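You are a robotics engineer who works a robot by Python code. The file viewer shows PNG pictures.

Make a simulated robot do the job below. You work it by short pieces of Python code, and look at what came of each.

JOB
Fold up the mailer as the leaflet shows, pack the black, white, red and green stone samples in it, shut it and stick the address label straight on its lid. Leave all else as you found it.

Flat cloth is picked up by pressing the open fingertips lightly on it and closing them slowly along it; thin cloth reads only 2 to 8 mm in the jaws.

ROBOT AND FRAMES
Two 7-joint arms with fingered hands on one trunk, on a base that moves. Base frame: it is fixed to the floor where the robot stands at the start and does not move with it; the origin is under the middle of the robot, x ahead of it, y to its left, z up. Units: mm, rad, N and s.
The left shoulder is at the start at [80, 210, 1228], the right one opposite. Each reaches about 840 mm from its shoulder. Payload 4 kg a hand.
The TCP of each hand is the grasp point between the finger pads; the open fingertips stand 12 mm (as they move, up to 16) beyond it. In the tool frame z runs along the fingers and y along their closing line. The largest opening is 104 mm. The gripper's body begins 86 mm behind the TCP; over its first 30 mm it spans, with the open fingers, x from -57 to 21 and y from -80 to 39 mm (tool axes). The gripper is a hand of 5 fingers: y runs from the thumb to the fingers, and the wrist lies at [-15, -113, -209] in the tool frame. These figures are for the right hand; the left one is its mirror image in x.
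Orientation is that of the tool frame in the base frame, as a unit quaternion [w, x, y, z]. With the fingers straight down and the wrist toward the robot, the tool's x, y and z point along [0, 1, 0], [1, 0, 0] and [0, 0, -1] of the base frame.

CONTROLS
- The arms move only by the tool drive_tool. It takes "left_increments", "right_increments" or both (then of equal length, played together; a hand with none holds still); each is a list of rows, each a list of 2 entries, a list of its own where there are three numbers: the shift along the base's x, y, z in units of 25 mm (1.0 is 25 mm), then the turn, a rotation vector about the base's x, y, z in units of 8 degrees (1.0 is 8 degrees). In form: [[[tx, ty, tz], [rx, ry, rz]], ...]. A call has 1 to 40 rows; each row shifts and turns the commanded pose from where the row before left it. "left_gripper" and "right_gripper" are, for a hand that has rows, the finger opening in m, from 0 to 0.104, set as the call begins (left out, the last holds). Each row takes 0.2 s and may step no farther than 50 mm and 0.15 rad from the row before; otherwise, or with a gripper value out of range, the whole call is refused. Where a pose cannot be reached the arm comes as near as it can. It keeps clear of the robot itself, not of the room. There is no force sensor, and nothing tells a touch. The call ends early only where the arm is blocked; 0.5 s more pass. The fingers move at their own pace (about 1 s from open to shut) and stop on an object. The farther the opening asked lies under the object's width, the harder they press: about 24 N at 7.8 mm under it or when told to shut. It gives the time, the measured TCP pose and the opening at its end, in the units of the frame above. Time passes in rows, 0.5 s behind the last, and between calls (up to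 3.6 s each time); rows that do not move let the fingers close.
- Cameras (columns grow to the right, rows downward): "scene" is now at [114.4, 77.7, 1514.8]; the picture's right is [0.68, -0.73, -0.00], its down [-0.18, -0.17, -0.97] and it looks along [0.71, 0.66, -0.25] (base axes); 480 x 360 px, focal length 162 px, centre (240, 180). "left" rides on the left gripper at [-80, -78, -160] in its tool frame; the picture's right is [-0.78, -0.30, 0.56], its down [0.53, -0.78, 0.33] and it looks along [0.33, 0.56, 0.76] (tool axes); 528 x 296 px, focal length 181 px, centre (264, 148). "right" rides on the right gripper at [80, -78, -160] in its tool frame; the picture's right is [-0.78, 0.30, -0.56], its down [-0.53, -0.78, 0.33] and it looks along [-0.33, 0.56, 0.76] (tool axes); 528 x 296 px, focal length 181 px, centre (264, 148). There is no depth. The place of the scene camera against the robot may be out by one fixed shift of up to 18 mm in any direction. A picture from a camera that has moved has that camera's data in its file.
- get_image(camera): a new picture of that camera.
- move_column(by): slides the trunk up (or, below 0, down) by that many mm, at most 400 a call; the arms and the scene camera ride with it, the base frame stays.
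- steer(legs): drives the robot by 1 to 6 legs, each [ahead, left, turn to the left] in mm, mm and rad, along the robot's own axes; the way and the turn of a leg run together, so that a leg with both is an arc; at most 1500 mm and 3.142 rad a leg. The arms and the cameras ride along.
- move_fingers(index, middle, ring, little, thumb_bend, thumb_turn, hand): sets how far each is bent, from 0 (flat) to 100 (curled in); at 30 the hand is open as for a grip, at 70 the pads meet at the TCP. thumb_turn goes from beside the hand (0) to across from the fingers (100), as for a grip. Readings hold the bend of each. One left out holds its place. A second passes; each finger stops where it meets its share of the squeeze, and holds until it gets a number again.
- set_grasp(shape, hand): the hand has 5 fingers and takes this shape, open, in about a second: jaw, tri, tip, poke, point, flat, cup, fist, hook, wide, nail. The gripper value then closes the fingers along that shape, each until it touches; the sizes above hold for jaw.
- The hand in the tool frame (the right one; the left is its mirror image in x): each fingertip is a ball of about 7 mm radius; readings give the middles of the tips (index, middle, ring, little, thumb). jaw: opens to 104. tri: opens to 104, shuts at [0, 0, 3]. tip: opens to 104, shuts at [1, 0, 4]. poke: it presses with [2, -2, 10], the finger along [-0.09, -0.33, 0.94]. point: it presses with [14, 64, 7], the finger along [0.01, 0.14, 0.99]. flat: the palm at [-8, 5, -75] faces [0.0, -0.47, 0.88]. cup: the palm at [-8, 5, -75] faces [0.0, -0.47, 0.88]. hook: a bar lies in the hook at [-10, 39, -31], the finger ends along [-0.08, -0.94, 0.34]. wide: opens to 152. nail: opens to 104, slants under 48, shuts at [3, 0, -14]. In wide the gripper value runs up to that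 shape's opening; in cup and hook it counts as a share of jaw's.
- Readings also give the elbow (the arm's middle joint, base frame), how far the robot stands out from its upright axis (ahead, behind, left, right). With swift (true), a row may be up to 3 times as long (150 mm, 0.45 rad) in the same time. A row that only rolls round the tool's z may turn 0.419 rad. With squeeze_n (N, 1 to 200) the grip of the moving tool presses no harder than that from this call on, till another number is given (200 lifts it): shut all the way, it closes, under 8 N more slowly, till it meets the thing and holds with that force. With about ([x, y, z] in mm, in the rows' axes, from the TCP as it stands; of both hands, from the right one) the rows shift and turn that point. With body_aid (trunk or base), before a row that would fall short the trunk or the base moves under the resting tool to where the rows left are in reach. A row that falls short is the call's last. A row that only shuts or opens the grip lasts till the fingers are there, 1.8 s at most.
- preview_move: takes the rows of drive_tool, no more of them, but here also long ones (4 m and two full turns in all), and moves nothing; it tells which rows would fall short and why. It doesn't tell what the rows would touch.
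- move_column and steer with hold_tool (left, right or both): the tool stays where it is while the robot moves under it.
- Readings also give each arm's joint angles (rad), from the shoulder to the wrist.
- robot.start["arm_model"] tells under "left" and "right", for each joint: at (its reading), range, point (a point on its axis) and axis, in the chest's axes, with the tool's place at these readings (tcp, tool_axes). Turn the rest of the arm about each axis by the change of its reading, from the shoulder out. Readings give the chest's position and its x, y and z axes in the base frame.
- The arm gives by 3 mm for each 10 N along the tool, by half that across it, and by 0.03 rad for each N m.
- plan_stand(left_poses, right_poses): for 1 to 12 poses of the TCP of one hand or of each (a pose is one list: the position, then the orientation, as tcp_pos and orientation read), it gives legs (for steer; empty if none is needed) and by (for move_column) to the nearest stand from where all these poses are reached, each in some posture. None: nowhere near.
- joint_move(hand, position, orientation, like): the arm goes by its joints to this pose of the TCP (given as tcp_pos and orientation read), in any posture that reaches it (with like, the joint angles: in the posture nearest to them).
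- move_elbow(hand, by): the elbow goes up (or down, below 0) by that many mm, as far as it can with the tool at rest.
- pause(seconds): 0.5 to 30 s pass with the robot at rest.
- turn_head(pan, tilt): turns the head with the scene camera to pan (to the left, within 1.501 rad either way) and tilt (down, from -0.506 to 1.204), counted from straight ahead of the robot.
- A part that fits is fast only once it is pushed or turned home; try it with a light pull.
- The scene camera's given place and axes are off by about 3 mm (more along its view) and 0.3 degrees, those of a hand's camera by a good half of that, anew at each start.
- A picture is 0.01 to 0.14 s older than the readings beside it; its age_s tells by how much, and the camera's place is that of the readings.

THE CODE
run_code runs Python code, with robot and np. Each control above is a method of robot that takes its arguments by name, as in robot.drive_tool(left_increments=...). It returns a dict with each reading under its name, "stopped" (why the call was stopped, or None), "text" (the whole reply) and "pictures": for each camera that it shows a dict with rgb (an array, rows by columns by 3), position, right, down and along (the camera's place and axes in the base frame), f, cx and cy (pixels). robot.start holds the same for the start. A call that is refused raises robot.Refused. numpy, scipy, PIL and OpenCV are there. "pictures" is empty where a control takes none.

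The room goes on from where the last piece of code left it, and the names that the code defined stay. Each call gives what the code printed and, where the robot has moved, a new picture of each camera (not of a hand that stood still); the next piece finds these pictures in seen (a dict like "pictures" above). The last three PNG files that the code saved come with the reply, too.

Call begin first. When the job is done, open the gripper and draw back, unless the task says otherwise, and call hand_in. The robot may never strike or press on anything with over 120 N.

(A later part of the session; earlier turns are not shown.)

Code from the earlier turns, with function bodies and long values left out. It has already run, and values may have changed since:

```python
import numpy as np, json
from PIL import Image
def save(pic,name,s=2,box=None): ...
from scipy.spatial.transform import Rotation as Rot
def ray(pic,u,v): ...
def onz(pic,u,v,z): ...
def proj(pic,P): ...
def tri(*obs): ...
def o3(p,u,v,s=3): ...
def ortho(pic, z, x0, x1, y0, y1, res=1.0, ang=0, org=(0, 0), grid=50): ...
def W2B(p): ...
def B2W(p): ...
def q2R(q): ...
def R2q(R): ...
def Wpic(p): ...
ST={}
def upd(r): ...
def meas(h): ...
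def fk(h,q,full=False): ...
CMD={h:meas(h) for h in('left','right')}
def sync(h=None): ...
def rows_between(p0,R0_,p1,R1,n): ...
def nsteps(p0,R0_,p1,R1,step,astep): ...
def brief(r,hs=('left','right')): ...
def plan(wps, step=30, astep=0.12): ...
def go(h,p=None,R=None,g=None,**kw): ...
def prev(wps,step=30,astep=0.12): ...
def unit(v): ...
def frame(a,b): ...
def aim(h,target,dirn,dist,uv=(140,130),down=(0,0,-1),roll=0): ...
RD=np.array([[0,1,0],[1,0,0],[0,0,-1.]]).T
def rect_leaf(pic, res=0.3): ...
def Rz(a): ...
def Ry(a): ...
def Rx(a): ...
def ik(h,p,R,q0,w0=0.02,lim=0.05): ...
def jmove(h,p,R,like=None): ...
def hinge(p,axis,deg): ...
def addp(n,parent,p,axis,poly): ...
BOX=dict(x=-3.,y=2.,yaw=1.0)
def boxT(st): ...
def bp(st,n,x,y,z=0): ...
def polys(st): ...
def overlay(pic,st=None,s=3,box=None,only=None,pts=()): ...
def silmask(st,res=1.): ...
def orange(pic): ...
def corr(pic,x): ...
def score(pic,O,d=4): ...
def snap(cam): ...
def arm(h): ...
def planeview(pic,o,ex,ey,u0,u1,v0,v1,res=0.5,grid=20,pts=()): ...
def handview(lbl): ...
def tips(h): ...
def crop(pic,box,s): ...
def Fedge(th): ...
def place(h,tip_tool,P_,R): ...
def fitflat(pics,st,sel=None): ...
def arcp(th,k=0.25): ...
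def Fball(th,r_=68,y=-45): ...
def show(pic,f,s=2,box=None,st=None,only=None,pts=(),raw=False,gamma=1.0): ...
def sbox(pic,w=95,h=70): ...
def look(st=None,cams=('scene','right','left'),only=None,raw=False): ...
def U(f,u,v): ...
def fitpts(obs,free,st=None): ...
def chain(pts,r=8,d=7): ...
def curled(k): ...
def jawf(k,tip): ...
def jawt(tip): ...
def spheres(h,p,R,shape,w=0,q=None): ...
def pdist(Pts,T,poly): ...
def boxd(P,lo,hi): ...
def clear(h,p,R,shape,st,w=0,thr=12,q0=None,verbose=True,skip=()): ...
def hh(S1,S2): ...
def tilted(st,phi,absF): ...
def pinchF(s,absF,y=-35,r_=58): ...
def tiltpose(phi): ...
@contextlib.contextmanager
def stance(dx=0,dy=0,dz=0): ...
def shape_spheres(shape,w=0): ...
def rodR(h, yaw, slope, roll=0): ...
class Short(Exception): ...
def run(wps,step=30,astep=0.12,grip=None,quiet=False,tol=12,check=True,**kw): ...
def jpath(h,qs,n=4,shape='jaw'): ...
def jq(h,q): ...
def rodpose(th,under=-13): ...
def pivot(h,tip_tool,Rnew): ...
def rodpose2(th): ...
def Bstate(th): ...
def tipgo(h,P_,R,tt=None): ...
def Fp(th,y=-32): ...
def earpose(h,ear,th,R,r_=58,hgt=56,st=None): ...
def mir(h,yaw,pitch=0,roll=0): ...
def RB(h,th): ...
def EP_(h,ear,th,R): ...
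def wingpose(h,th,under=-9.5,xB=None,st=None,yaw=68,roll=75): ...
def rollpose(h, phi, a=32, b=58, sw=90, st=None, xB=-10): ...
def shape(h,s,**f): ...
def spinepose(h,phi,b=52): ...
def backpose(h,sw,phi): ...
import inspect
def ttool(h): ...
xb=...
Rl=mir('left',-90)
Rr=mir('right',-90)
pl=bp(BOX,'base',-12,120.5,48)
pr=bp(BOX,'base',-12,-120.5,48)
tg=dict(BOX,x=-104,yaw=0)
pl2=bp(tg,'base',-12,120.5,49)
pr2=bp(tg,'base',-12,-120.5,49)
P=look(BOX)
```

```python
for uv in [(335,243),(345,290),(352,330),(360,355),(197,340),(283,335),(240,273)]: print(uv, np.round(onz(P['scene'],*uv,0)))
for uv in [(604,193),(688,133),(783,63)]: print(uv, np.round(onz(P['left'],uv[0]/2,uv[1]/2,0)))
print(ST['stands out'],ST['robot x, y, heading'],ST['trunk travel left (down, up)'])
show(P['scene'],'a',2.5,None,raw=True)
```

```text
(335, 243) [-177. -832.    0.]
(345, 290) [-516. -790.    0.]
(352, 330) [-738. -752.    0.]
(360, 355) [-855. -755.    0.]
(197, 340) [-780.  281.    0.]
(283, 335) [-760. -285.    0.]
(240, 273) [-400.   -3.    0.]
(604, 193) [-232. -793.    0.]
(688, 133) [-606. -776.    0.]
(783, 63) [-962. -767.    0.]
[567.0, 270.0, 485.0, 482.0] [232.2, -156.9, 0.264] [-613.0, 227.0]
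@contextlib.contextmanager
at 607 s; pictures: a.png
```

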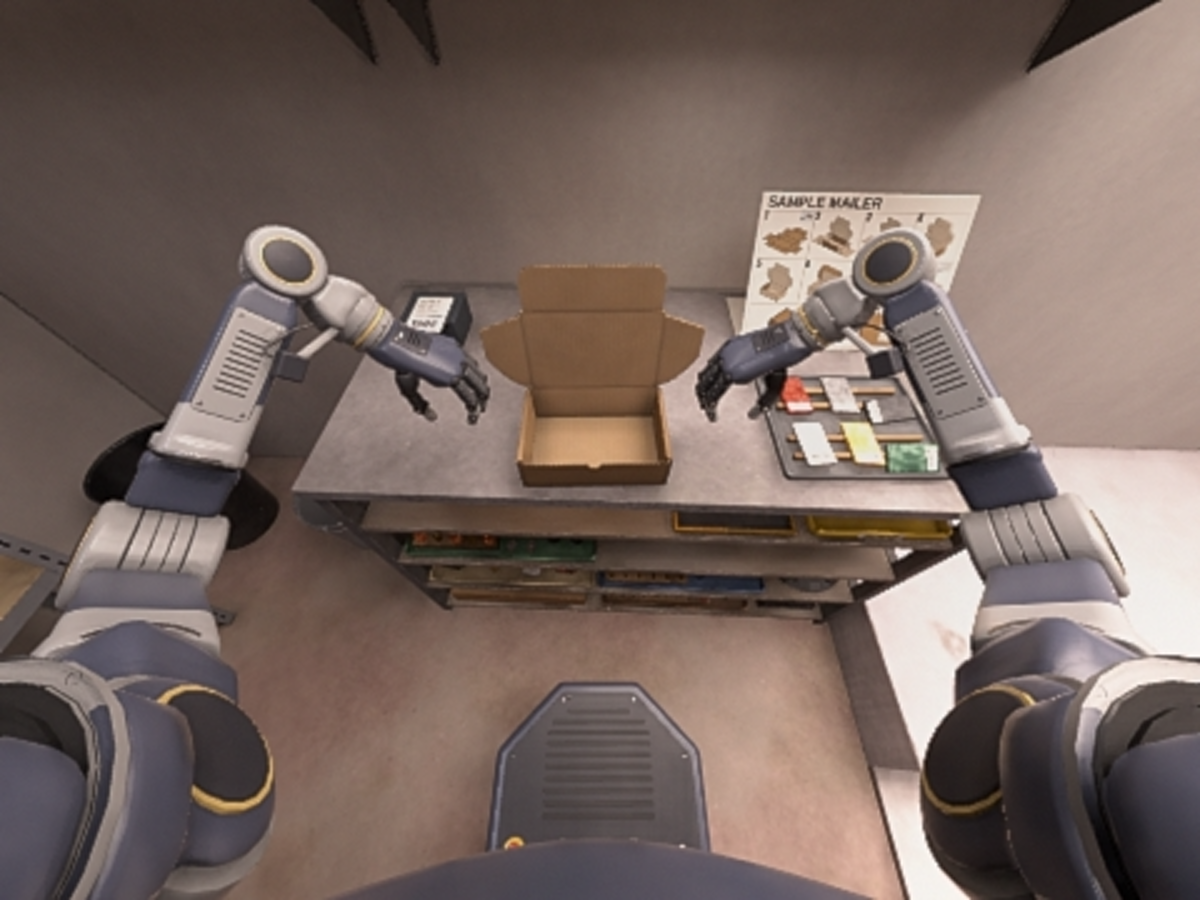

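```python
q0=ST['right_joint angles']
tests={'red':((14,-387,868),90),'white':((-110,-390,868),90),'black':((-25,-568,868),0),'green':((-142,-562,868),0),'box+':((-104,50,860),90),'box-':((-104,-36,860),90),'box0':((-104,6,860),0),'boxhi':((-104,6,1000),90)}
for d in [(120,-200,0),(100,-170,0),(130,-150,0),(100,-200,40)]:
    print(d)
    with stance(*d):
        for n,(p,yw) in tests.items():
            q,e1,e2=ik('right',np.array(p,float),Rz(yw)@RD,q0); print('  ',n,np.round(q,2),round(e1),round(e2))
print([j['range'] for j in robot.start['arm_model']['right']['joints']] if 'joints' in robot.start['arm_model']['right'] else robot.start['arm_model']['right'])
```

```text
(120, -200, 0)
   red [ 0.57  1.03 -1.08  0.85  1.49 -1.45 -1.47] 0 0
   white [ 1.01  0.77 -1.26  1.48  1.36 -1.53 -1.27] 0 0
   black [ 1.1   0.53 -0.88  1.53  0.53 -1.22 -0.17] 0 0
   green [ 1.25  0.1  -0.62  1.91  0.42 -1.44 -0.56] 0 0
   box+ [-0.38  1.06 -1.14  0.77  1.3  -0.93 -0.65] 0 0
   box- [-0.07  0.93 -1.18  1.1   1.2  -1.04 -0.64] 0 0
   box0 [-0.51  0.98 -1.2   1.03  0.24 -1.46  1.47] 0 0
   boxhi [-0.18  1.22 -1.1   1.13  1.3  -1.22 -0.43] 0 0
(100, -170, 0)
   red [ 0.52  1.09 -1.05  0.66  1.53 -1.48 -1.6 ] 0 0
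   white [ 0.98  0.83 -1.21  1.36  1.4  -1.55 -1.36] 0 0
   black [ 1.09  0.65 -0.89  1.39  0.63 -1.17 -0.2 ] 0 0
   green [ 1.32  0.24 -0.72  1.79  0.5  -1.4  -0.52] 0 0
   box+ [-0.29  1.05 -1.14  0.8   1.32 -0.96 -0.71] 0 0
   box- [ 0.01  0.93 -1.17  1.1   1.24 -1.07 -0.73] 0 0
   box0 [-0.4   0.93 -1.18  1.11  0.2  -1.46  1.4 ] 0 0
   boxhi [-0.11  1.21 -1.09  1.14  1.33 -1.25 -0.5 ] 0 0
(130, -150, 0)
   red [ 0.66  1.03 -1.07  0.84  1.5  -1.51 -1.56] 0 0
   white [ 1.12  0.79 -1.26  1.45  1.38 -1.6  -1.38] 0 0
   black [ 1.19  0.59 -0.88  1.45  0.64 -1.21 -0.3 ] 0 0
   green [ 1.38  0.2  -0.64  1.82  0.53 -1.46 -0.65] 0 0
   box+ [-0.18  0.96 -1.17  1.03  1.2  -0.99 -0.59] 0 0
   box- [ 0.12  0.85 -1.21  1.28  1.16 -1.11 -0.66] 0 0
   box0 [-0.34  0.84 -1.18  1.28  0.12 -1.55  1.41] 0 0
   boxhi [-0.02  1.15 -1.1   1.33  1.28 -1.28 -0.41] 0 0
(100, -200, 40)
   red [ 0.45  1.04 -1.05  0.6   1.52 -1.39 -1.62] 0 0
   white [ 0.93  0.76 -1.26  1.31  1.34 -1.45 -1.38] 0 0
   black [ 1.04  0.54 -0.89  1.37  0.53 -1.08 -0.19] 0 0
   green [ 1.22  0.09 -0.64  1.77  0.4  -1.29 -0.57] 0 0
   box+ [-0.46  1.06 -1.11  0.53  1.41 -0.86 -0.86] 0 0
   box- [-0.12  0.92 -1.17  0.92  1.28 -0.95 -0.8 ] 0 0
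   box0 [-0.53  0.97 -1.23  0.87  0.25 -1.31  1.49] 0 0
   boxhi [-0.2   1.17 -1.11  1.01  1.31 -1.15 -0.55] 0 0
{'at': [-0.50824, 1.00688, 0.11153, 1.4961, -0.35884, -1.86715, 0.20124], 'range': [[-1.8675, 1.8675], [-1.15192, 2.16421], [-2.56563, 2.56563], [0.03491, 2.56563], [-2.86234, 2.86234], [-2.00713, 2.00713], [-3.00197, 3.00197]], 'point': [[77.2, -211.8, 70.0], [77.3, -211.7, 0.0], [143.9, -174.6, -47.9], [288.8, -91.3, -176.5], [329.6, -81.0, -87.9], [445.9, -42.2, 75.1], [488.2, -42.1, 19.4]], 'axis': [[0.0022, 0.0014, -1.0], [0.4867, -0.8736, -0.0002], [0.7395, 0.4121, -0.5322], [0.4319, -0.897, -0.0943], [0.57, 0.1904, 0.7993], [0.159, -0.98, 0.1201], [0.6046, 0.0005, -0.7965]], 'slides': [False, False, False, False, False, False, False], 'tcp': [560.1, -27.0, -133.7], 'tool_axes': [[0.0003, 1.0, 0.0008], [1.0, -0.0003, 0.0035], [0.0035, 0.0008, -1.0]]}
at 607 s; pictures: none, as the robot has not moved
```

```python
go('left',np.array([-270,420,1040.]),mir('left',-60))
r=robot.steer(legs=[[130,-160,0]]); upd(r); sync(); print(r['stopped'],B2W(np.array(ST['chest position'])),meas('left')[0],meas('right')[0])
P=look(BOX)
show(P['scene'],'a',2.5,None,BOX)
```

```text
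t=608.6 stopped=None
 left p=[-271.5  421.8 1041.5] err=[-1.5  1.8  1.5] aerr=[-0.   0.2  0.1] w=40.3 q=[ 1.48  1.15 -1.    1.48  1.67 -1.79 -1.07]
None [-532.195 -159.332 1237.1  ] [-139.519  261.994 1041.9  ] [ -30.602 -354.072 1023.7  ]
at 611 s; pictures: scene, right, left, b.png, c.png, a.png
```

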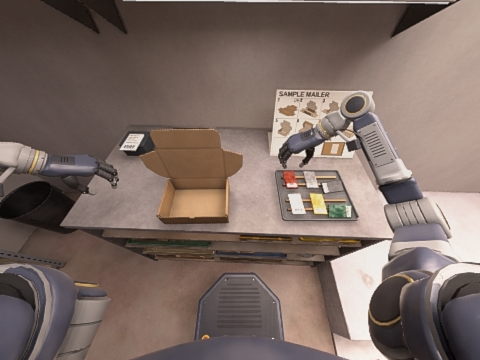

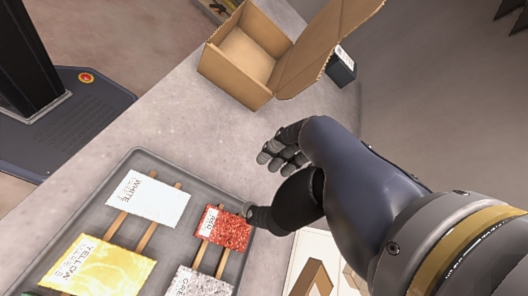

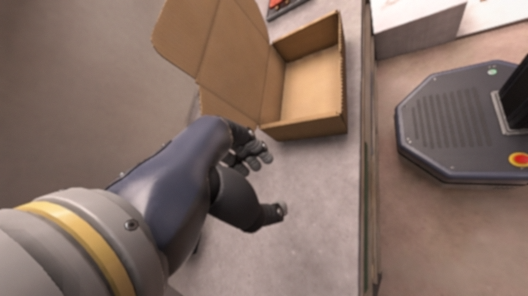

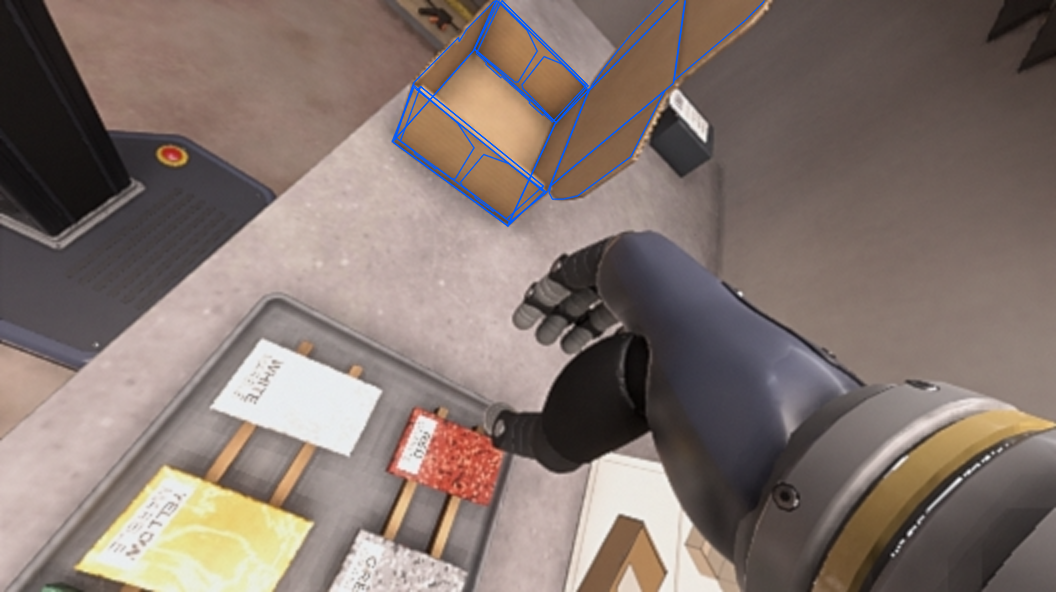

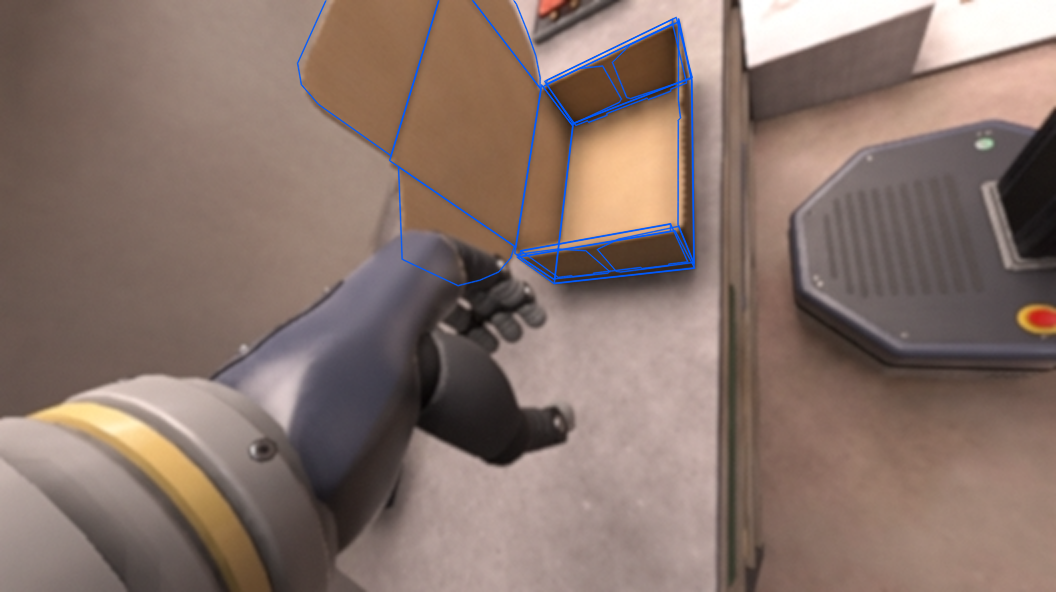

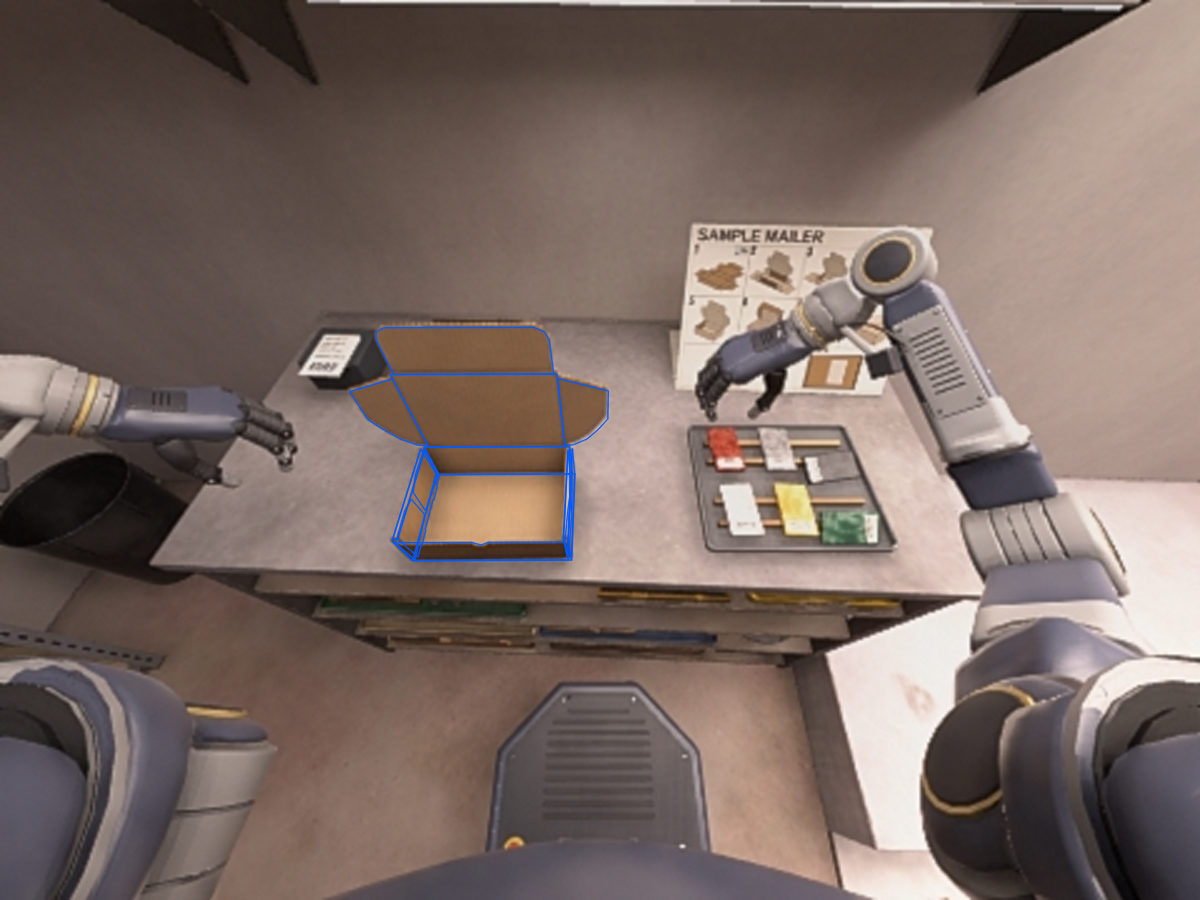

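```python
S1=P['right']
R=CMD['right'][1]
go('right',np.array([-20,-490,985.]),R); S2=snap('right')
go('right',np.array([-120,-520,985.]),Rz(25)@RD); S3=snap('right')
show(S2,'a',2,None,raw=True); show(S3,'b',2,None,raw=True)
save(ortho(S2,870,-200,80,-640,-320,res=0.3),'c') if len(inspect.signature(save).parameters)>1 else None
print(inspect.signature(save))
```

```text
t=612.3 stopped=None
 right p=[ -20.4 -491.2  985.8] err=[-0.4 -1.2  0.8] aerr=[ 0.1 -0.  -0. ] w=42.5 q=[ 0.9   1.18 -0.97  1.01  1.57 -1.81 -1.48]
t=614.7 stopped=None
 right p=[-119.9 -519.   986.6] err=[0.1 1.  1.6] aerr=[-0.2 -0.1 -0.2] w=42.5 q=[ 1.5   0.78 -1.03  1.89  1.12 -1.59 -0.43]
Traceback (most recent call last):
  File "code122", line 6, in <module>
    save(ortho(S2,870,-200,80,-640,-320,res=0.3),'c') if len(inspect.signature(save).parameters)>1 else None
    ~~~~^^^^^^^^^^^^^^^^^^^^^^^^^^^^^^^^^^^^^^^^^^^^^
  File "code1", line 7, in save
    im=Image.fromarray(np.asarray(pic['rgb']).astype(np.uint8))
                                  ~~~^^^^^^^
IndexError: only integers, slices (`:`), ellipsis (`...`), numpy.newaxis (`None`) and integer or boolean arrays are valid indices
at 615 s; pictures: scene, right, a.png, b.png
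```

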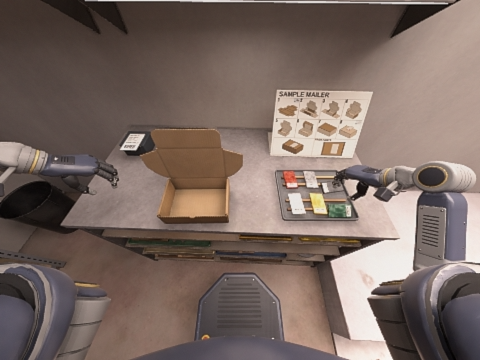

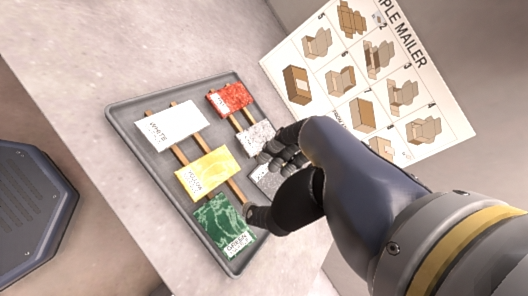

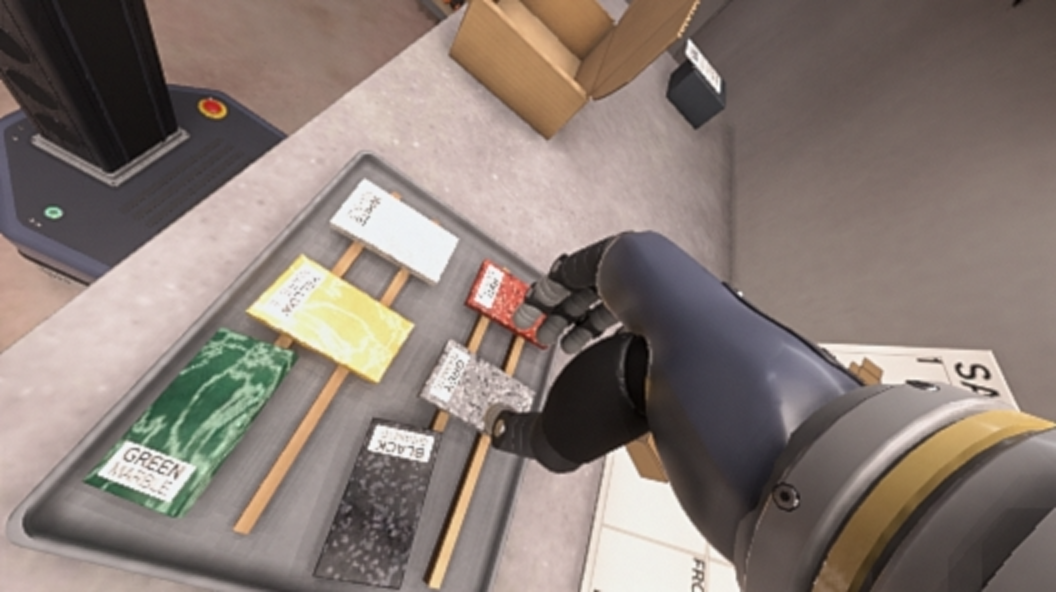

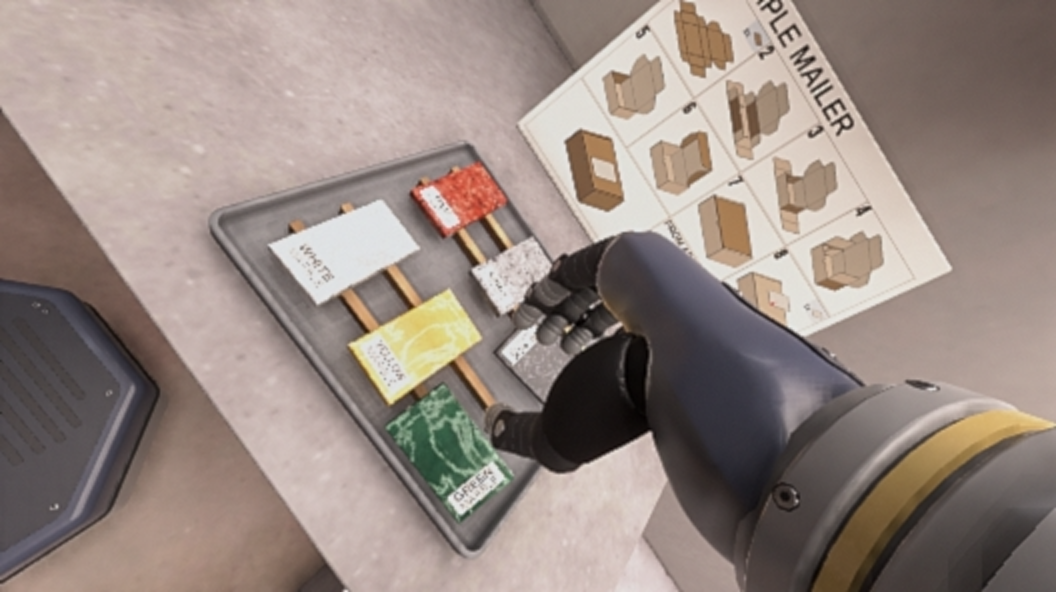

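```python
show(S2,'a',5,(30,80,290,296),raw=True); show(S3,'b',5,(120,70,300,270),raw=True); show(S1,'c',6,(90,155,270,296),raw=True)
```

```text
at 615 s; pictures: a.png, b.png, c.png
```

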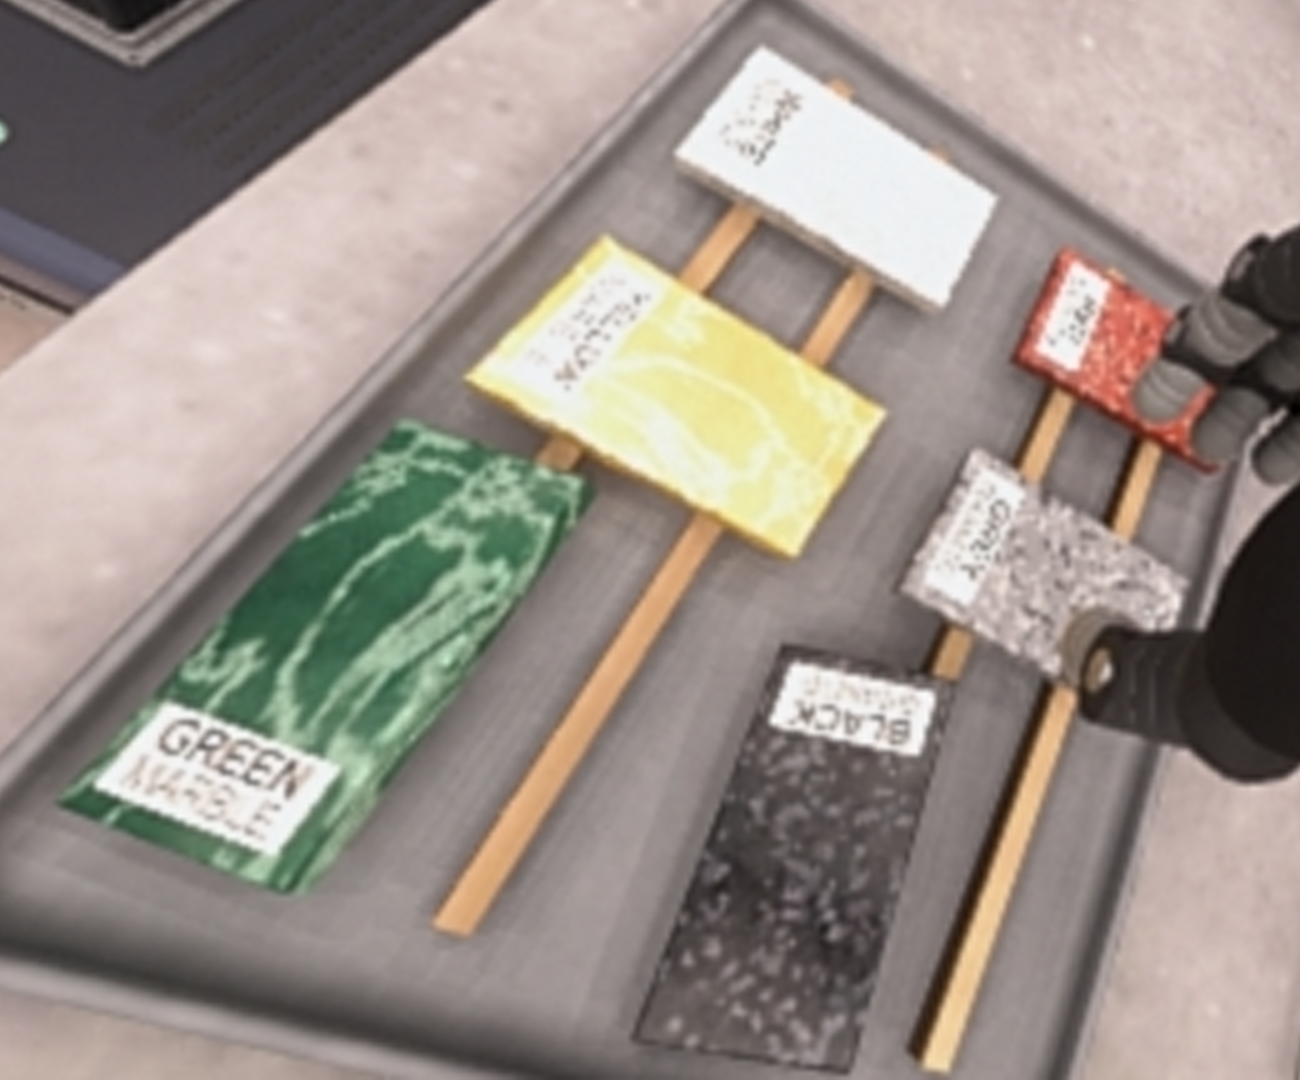

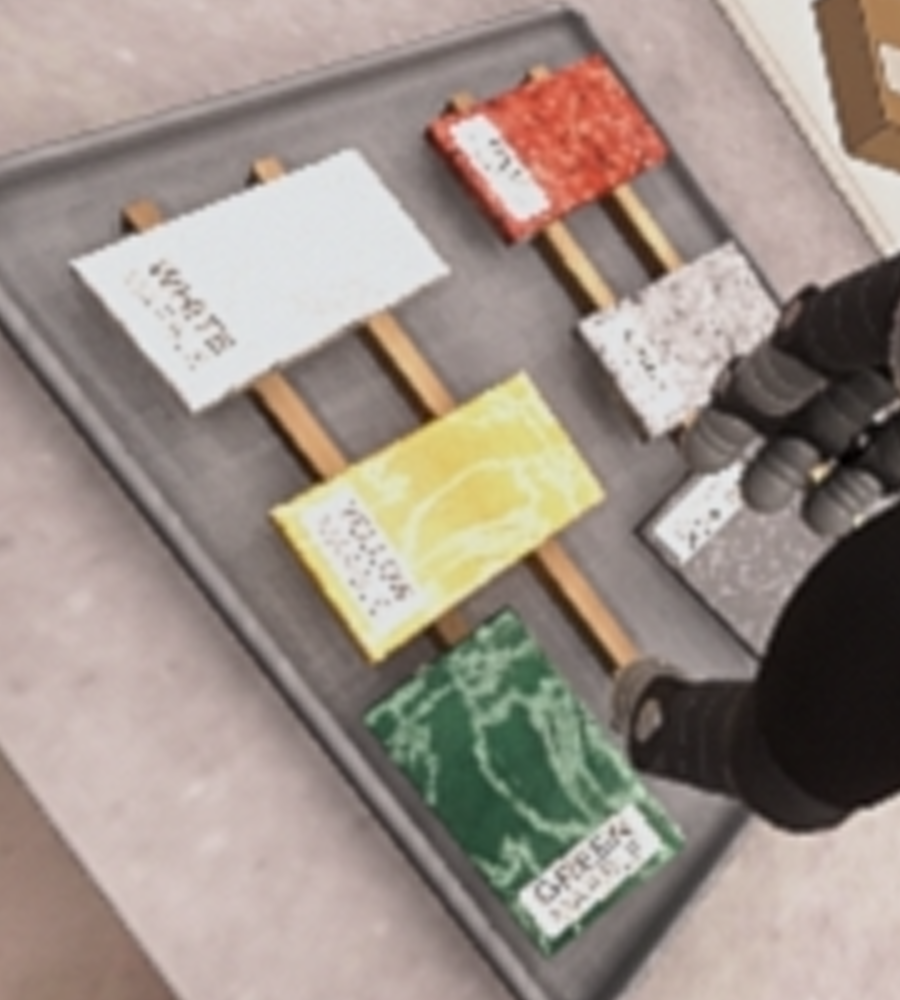

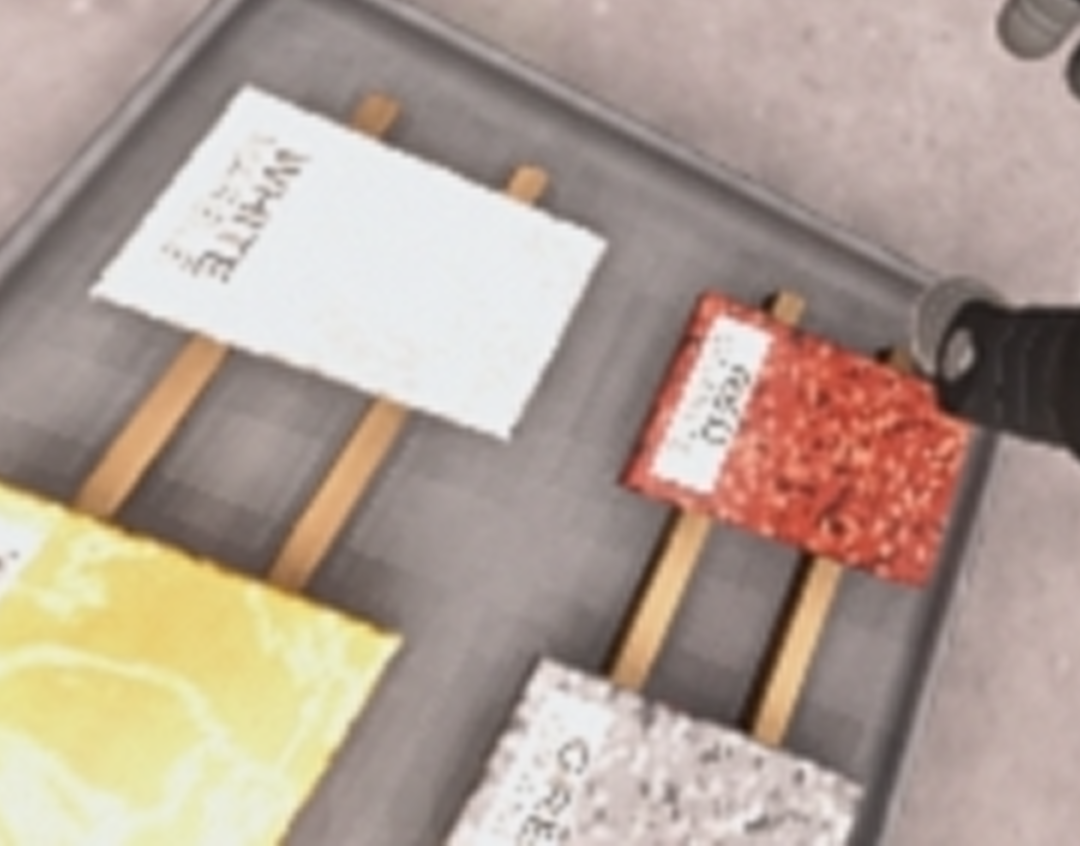

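```python
C={'w1':[('a',763,45),('b',70,260),('c',247,85)],'w2':[('a',999,199),('b',355,148),('c',609,241)],'w3':[('a',944,305),('b',453,269),('c',508,440)],'w4':[('a',675,152),('b',197,411),('c',90,293)],
'r1':[('a',1067,250),('b',428,126),('c',704,293)],'r3':[('a',1220,462),('b',668,156),('c',923,586)],'r4':[('a',1020,350),('b',517,232),('c',624,481)],
'g1':[('a',402,420),('b',363,713)],'g2':[('a',588,478),('b',511,606)],'g3':[('a',298,897),('b',686,838)],'g4':[('a',57,803),('b',550,957)],
'k1':[('a',782,645),('b',640,530)],
'y1':[('a',607,234),('b',276,507)],'y2':[('a',887,411),('b',524,371),('c',404,636)],'y3':[('a',795,553),('b',607,495)],'y4':[('a',466,375),('b',378,655)],
'bat1':[('b',141,201),('c',382,95),('a',840,81)],'bat2':[('b',264,158),('c',531,168)]}
for k,v in C.items():
    p,r=tri(*[U(*o) for o in v]); print(k,np.round(p,1),[x.tolist() for x in r])
print('r2',onz(*U('b',602,55),871))
for uv in [(782,645),(950,681),(853,1073),(637,1040)]: print('k',[np.round(onz(*U('a',*uv),z),1).tolist() for z in (862,872)])
for uv in [(432,925),(470,938),(922,1065),(950,1072)]: print('bat',np.round(onz(*U('a',*uv),862),1))
```

```text
w1 [-156.7 -366.8  878.6] [[-0.9, -0.1], [1.1, 0.0], [0.6, -0.8]]
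w2 [ -66.2 -364.3  878.3] [[-0.5, -0.1], [0.6, 0.2], [0.4, -0.5]]
w3 [ -65.3 -415.1  881.1] [[-0.3, -0.1], [0.3, 0.2], [0.3, -0.4]]
w4 [-155.  -417.6  878.9] [[-0.5, -0.0], [0.4, -0.1], [0.4, -0.4]]
r1 [ -36.1 -365.4  877. ] [[-0.9, -0.3], [0.7, 0.3], [0.9, -0.5]]
r3 [  51.7 -412.   881.2] [[-0.6, 0.4], [0.4, -0.6], [-0.2, -0.4]]
r4 [ -35.7 -414.2  881.4] [[-0.1, -0.3], [0.3, 0.5], [0.5, -0.4]]
g1 [-164.8 -512.4  861.1] [[0.2, -0.1], [0.0, 0.1]]
g2 [-121.  -512.5  887.4] [[-0.6, 0.2], [0.0, -0.4]]
g3 [-119.  -603.5  883.1] [[-0.8, 0.5], [-0.1, -0.5]]
g4 [-165.1 -602.3  862.9] [[-0.8, 0.3], [-0.0, -0.4]]
k1 [ -56.5 -525.5  864.2] [[-0.0, 0.0], [0.0, -0.0]]
y1 [-154.2 -450.5  878.7] [[-0.2, 0.1], [0.0, -0.2]]
y2 [ -64.7 -456.1  878.6] [[-0.4, -0.0], [0.4, 0.0], [0.4, -0.5]]
y3 [ -68.1 -505.9  880.2] [[-0.4, 0.2], [0.0, -0.4]]
y4 [-156.9 -500.5  879.4] [[0.2, -0.1], [0.0, 0.1]]
bat1 [-131.8 -355.4  873. ] [[0.1, 0.4], [0.4, 0.0], [-0.0, -0.3]]
bat2 [ -92.8 -355.5  873.9] [[0.4, 0.3], [0.0, -0.4]]
r2 [  62.888 -358.835  871.   ]
k [[-56.1, -525.2, 862.0], [-57.8, -526.6, 872.0]]
k [[-6.0, -515.7, 862.0], [-9.4, -517.5, 872.0]]
k [[10.7, -610.1, 862.0], [6.8, -608.5, 872.0]]
k [[-42.8, -614.4, 862.0], [-44.9, -612.7, 872.0]]
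bat [ -94.6 -604.4  862. ]
bat [ -86.4 -604.8  862. ]
bat [  28.3 -604.9  862. ]
bat [  36.8 -604.7  862. ]
at 615 s; pictures: none, as the robot has not moved
```

```python
cands=[]
for d in [(0.15,1,-0.45),(0,1,-0.5),(0.3,1,-0.5)]:
  for roll in (-0.5,0,0.5,1.0,-1.0):
    p,R=aim('right',[-110,-580,868],d,200,uv=(140,150),roll=roll)
    q,e1,e2=ik('right',p,R,ST['right_joint angles']); 
    print(d,roll,np.round(p),np.round(R[:,2],2),np.round(q,2),round(e1),round(e2))
```

```text
(0.15, 1, -0.45) -0.5 [  -6. -624.  903.] [ 0.24  0.71 -0.66] [ 0.94  1.12 -0.48  0.08  1.69 -1.77 -2.11] 13 17
(0.15, 1, -0.45) 0 [ -13. -645.  853.] [ 0.09  0.73 -0.68] [ 0.97  1.07 -0.51  0.08  1.66 -1.57 -1.72] 14 19
(0.15, 1, -0.45) 0.5 [ -44. -660.  811.] [-0.06  0.77 -0.64] [ 1.02  1.03 -0.57  0.08  1.59 -1.46 -1.32] 12 17
(0.15, 1, -0.45) 1.0 [ -93. -663.  786.] [-0.17  0.83 -0.53] [ 1.08  1.01 -0.66  0.08  1.5  -1.45 -0.9 ] 9 12
(0.15, 1, -0.45) -1.0 [ -26. -600.  949.] [ 0.38  0.74 -0.56] [ 0.97  1.21 -1.64  0.13  2.81 -1.96 -2.54] 8 13
(0, 1, -0.5) -0.5 [  -1. -606.  905.] [ 0.14  0.71 -0.69] [ 0.88  1.15 -0.52  0.08  1.65 -1.81 -2.15] 14 19
(0, 1, -0.5) 0 [  -4. -631.  855.] [-0.02  0.7  -0.72] [ 0.92  1.1  -0.55  0.08  1.62 -1.59 -1.76] 15 21
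(0, 1, -0.5) 0.5 [ -33. -652.  814.] [-0.18  0.72 -0.67] [ 0.96  1.07 -0.61  0.08  1.55 -1.47 -1.36] 14 20
(0, 1, -0.5) 1.0 [ -81. -664.  790.] [-0.29  0.77 -0.56] [ 1.02  1.05 -0.69  0.08  1.46 -1.44 -0.95] 11 15
(0, 1, -0.5) -1.0 [ -24. -584.  949.] [ 0.26  0.76 -0.6 ] [ 0.94  1.25 -1.73  0.18  2.81 -1.96 -2.58] 9 16
(0.3, 1, -0.5) -0.5 [ -13. -637.  904.] [ 0.34  0.65 -0.68] [ 0.97  1.11 -0.46  0.08  1.71 -1.75 -2.08] 9 12
(0.3, 1, -0.5) 0 [ -23. -659.  855.] [ 0.18  0.69 -0.7 ] [ 1.01  1.06 -0.49  0.08  1.68 -1.56 -1.69] 10 13
(0.3, 1, -0.5) 0.5 [ -57. -670.  812.] [ 0.04  0.75 -0.66] [ 1.06  1.01 -0.55  0.08  1.61 -1.45 -1.29] 8 11
(0.3, 1, -0.5) 1.0 [-106. -667.  788.] [-0.05  0.83 -0.55] [ 1.12  0.99 -0.64  0.08  1.52 -1.46 -0.86] 4 6
(0.3, 1, -0.5) -1.0 [ -29. -610.  949.] [ 0.47  0.66 -0.59] [ 0.98  1.19 -1.45  0.1   2.67 -1.96 -2.51] 5 8
at 615 s; pictures: none, as the robot has not moved
```

```python
ims=[]
for pic in (S2,S3):
    ims.append(ortho(pic,862,-215,-75,-645,-480,res=0.25,grid=20))
Image.fromarray(np.hstack(ims)).save('a.png')
print(S2['position'],S3['position'])
t=shape('right','tri'); print(t)
go('right',CMD['right'][0]+[0,0,0.3],CMD['right'][1],g=60); upd(robot.pause(seconds=1)); print(ttool('right'))
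print(np.round(shape_spheres('tri',60)))
```

```text
[-102.206 -566.196 1146.   ] [-226.63  -477.941 1147.7  ]
[[  9.1  58.    3.7]
 [ -7.9  58.8   4.4]
 [-24.9  -8.7 -55.3]
 [-36.9  -7.8 -61.8]
 [  0.  -59.7   1.2]]
t=619.4 stopped=None
 right p=[-119.7 -518.7  986.2] err=[0.3 1.3 0.9] aerr=[-0.1  0.1  0.1] w=59.8 q=[ 1.5   0.78 -1.03  1.89  1.12 -1.59 -0.43]
[[  7.9  35.7   4.2]
 [ -8.5  37.    3.5]
 [-25.2  -6.8 -54.3]
 [-36.7  -7.7 -61.9]
 [ -0.2 -37.8   2.7]]
[[   1.  -45. -122.   13.]
 [   3.  -36. -118.   13.]
 [   5.  -27. -113.   13.]
 [   6.  -18. -109.   13.]
 [   8.   -9. -104.   13.]
 [  10.    0. -100.   13.]
 [  10.    0. -100.   13.]
 [  10.   10.  -95.   13.]
 [  10.   20.  -89.   13.]
 [  10.   30.  -84.   13.]
 [ -11.  -45. -122.   13.]
 [ -11.  -36. -118.   13.]
 [ -11.  -27. -113.   13.]
 [ -10.  -18. -109.   13.]
 [ -10.   -9. -104.   13.]
 [ -10.    0. -100.   13.]
 [ -10.    0. -100.   13.]
 [ -10.   10.  -95.   13.]
 [ -10.   20.  -89.   13.]
 [ -10.   30.  -84.   13.]
 [ -23.  -45. -122.   13.]
 [ -24.  -36. -118.   13.]
 [ -26.  -27. -113.   13.]
 [ -27.  -18. -109.   13.]
 [ -29.   -9. -104.   13.]
 [ -30.    0. -100.   13.]
 [ -30.    0. -100.   13.]
 [ -30.   10.  -95.   13.]
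 [ -30.   20.  -89.   13.]
 [ -30.   30.  -84.   13.]
 [ -32.  -45. -122.   13.]
 [ -35.  -36. -118.   13.]
 [ -37.  -27. -113.   13.]
 [ -40.  -18. -109.   13.]
 [ -42.   -9. -104.   13.]
 [ -45.    0. -100.   13.]
 [ -45.    0. -100.   13.]
 [ -45.   10.  -95.   13.]
 [ -45.   20.  -89.   13.]
 [ -45.   30.  -84.   13.]
 [ -15.  -62. -142.   36.]
 [ -15.  -74. -157.   36.]
 [ -15.  -85. -172.   36.]
 [ -15.  -85. -172.   42.]
 [ -15.  -94. -184.   42.]
 [ -15. -104. -197.   42.]
 [ -15. -113. -209.   42.]
 [  80.  -78. -160.   22.]
 [  80.  -78. -160.   10.]
 [  66.  -81. -165.   10.]
 [  52.  -85. -170.   10.]
 [  38.  -88. -175.   10.]
 [  24.  -92. -180.   10.]
 [  10.  -95. -185.   10.]
 [   8.  -27.  -95.   14.]
 [   7.  -28.  -88.   14.]
 [   6.  -30.  -80.   14.]
 [   6.  -31.  -72.   14.]
 [   5.  -33.  -65.   14.]
 [   5.  -33.  -65.   10.]
 [   4.  -34.  -58.   10.]
 [   3.  -35.  -50.   10.]
 [   3.  -35.  -50.   10.]
 [   2.  -36.  -42.   10.]
 [   2.  -38.  -34.   10.]
 [   2.  -39.  -25.   10.]
 [   1.  -40.  -17.   10.]
 [   1.  -40.  -17.    8.]
 [   0.  -38.   -7.    8.]
 [   0.  -37.    3.    8.]
 [  12.   33.  -84.    8.]
 [  12.   34.  -76.    8.]
 [  11.   36.  -68.    8.]
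 [  10.   37.  -60.    8.]
 [  10.   39.  -52.    8.]
 [  10.   40.  -44.    8.]
 [   9.   41.  -36.    8.]
 [   9.   41.  -36.    8.]
 [   8.   41.  -27.    8.]
 [   7.   41.  -18.    8.]
 [   6.   40.   -9.    8.]
 [   6.   40.   -9.    7.]
 [   6.   37.    4.    7.]
 [ -10.   37.  -81.    8.]
 [ -10.   40.  -74.    8.]
 [ -10.   42.  -67.    8.]
 [ -10.   45.  -59.    8.]
 [ -10.   48.  -52.    8.]
 [ -10.   51.  -45.    8.]
 [ -10.   53.  -38.    8.]
 [ -10.   53.  -38.    8.]
 [ -11.   52.  -30.    8.]
 [ -11.   50.  -23.    8.]
 [ -11.   48.  -16.    8.]
 [ -11.   47.   -9.    8.]
 [ -11.   40.   -9.    7.]
 [ -11.   37.    4.    7.]
 [ -30.   33.  -84.    8.]
 [ -30.   33.  -76.    8.]
 [ -29.   32.  -69.    8.]
 [ -28.   32.  -61.    8.]
 [ -28.   32.  -53.    8.]
 [ -28.   31.  -46.    8.]
 [ -27.   31.  -38.    8.]
 [ -27.   31.  -38.    8.]
 [ -26.   22.  -38.    8.]
 [ -26.   14.  -37.    8.]
 [ -26.    5.  -37.    8.]
 [ -26.    5.  -37.    8.]
 [ -25.   -0.  -44.    8.]
 [ -24.   -6.  -52.    8.]
 [ -47.   26.  -88.    8.]
 [ -46.   27.  -81.    8.]
 [ -46.   27.  -74.    8.]
 [ -45.   28.  -67.    8.]
 [ -44.   29.  -59.    8.]
 [ -44.   30.  -52.    8.]
 [ -43.   30.  -45.    8.]
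 [ -42.   31.  -38.    8.]
 [ -42.   31.  -38.    8.]
 [ -42.   22.  -38.    8.]
 [ -41.   14.  -37.    8.]
 [ -40.    5.  -37.    8.]
 [ -40.    5.  -37.    8.]
 [ -39.   -0.  -44.    8.]
 [ -38.   -6.  -52.    8.]]
at 620 s; pictures: scene, right, a.png
```

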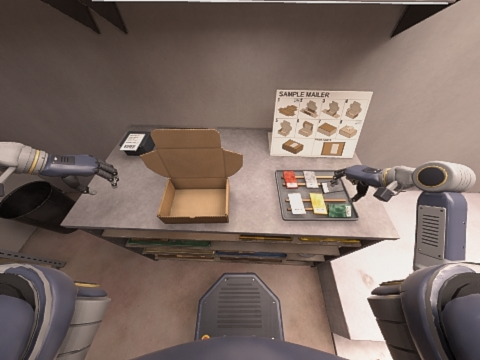

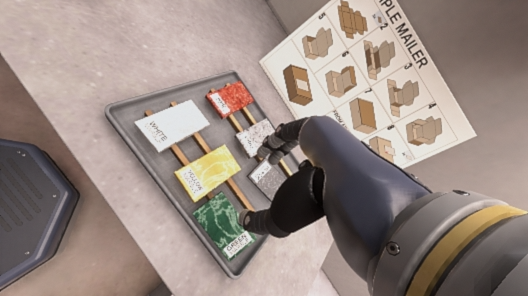

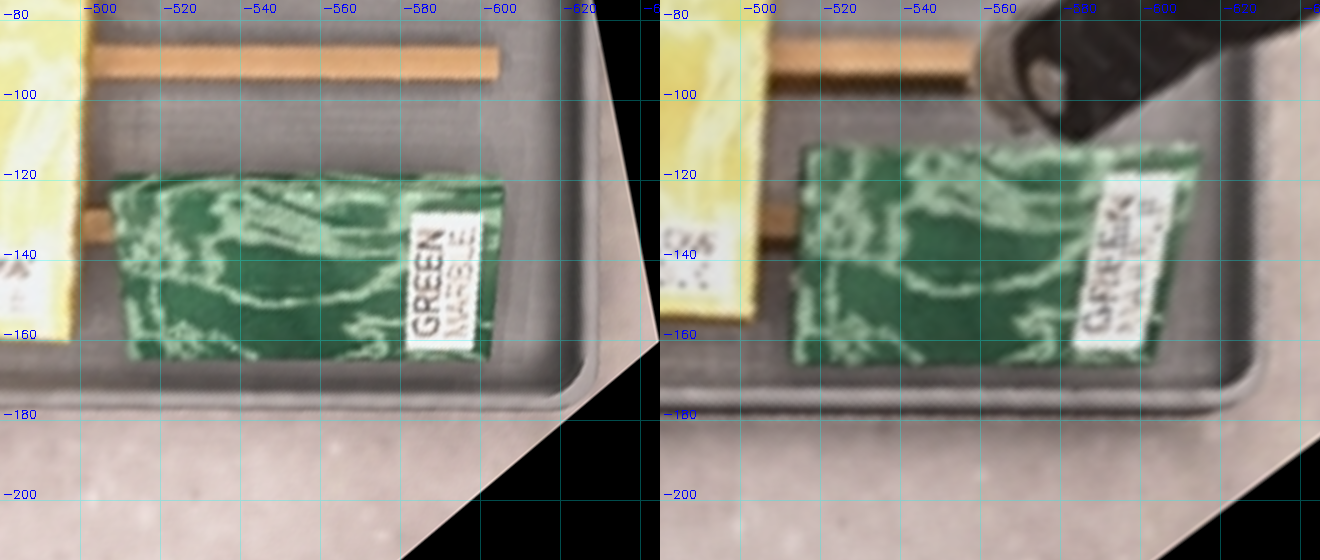

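```python
go('right',np.array([30,-560,960.]),Rz(40)@RD); S4=snap('right')
go('right',np.array([40,-540,950.]),Rz(8)@Ry(-20)@RD); S5=snap('right')
show(S4,'a',5,(80,100,320,296),raw=True,gamma=0.8); show(S5,'b',5,(80,100,320,296),raw=True,gamma=0.8)
```

```text
t=622.0 stopped=None
 right p=[  28.4 -557.5  959.9] err=[-1.6  2.5 -0.1] aerr=[-0.   0.2  0. ] w=61.1 q=[ 1.02  1.07 -0.92  1.09  1.31 -1.41 -0.88]
t=623.5 stopped=None
 right p=[  38.3 -538.6  950.5] err=[-1.7  1.4  0.5] aerr=[-0.   0.1 -0. ] w=61.1 q=[ 1.22  0.65 -0.94  1.55  0.88 -0.98 -0.38]
at 624 s; pictures: scene, right, a.png, b.png
```

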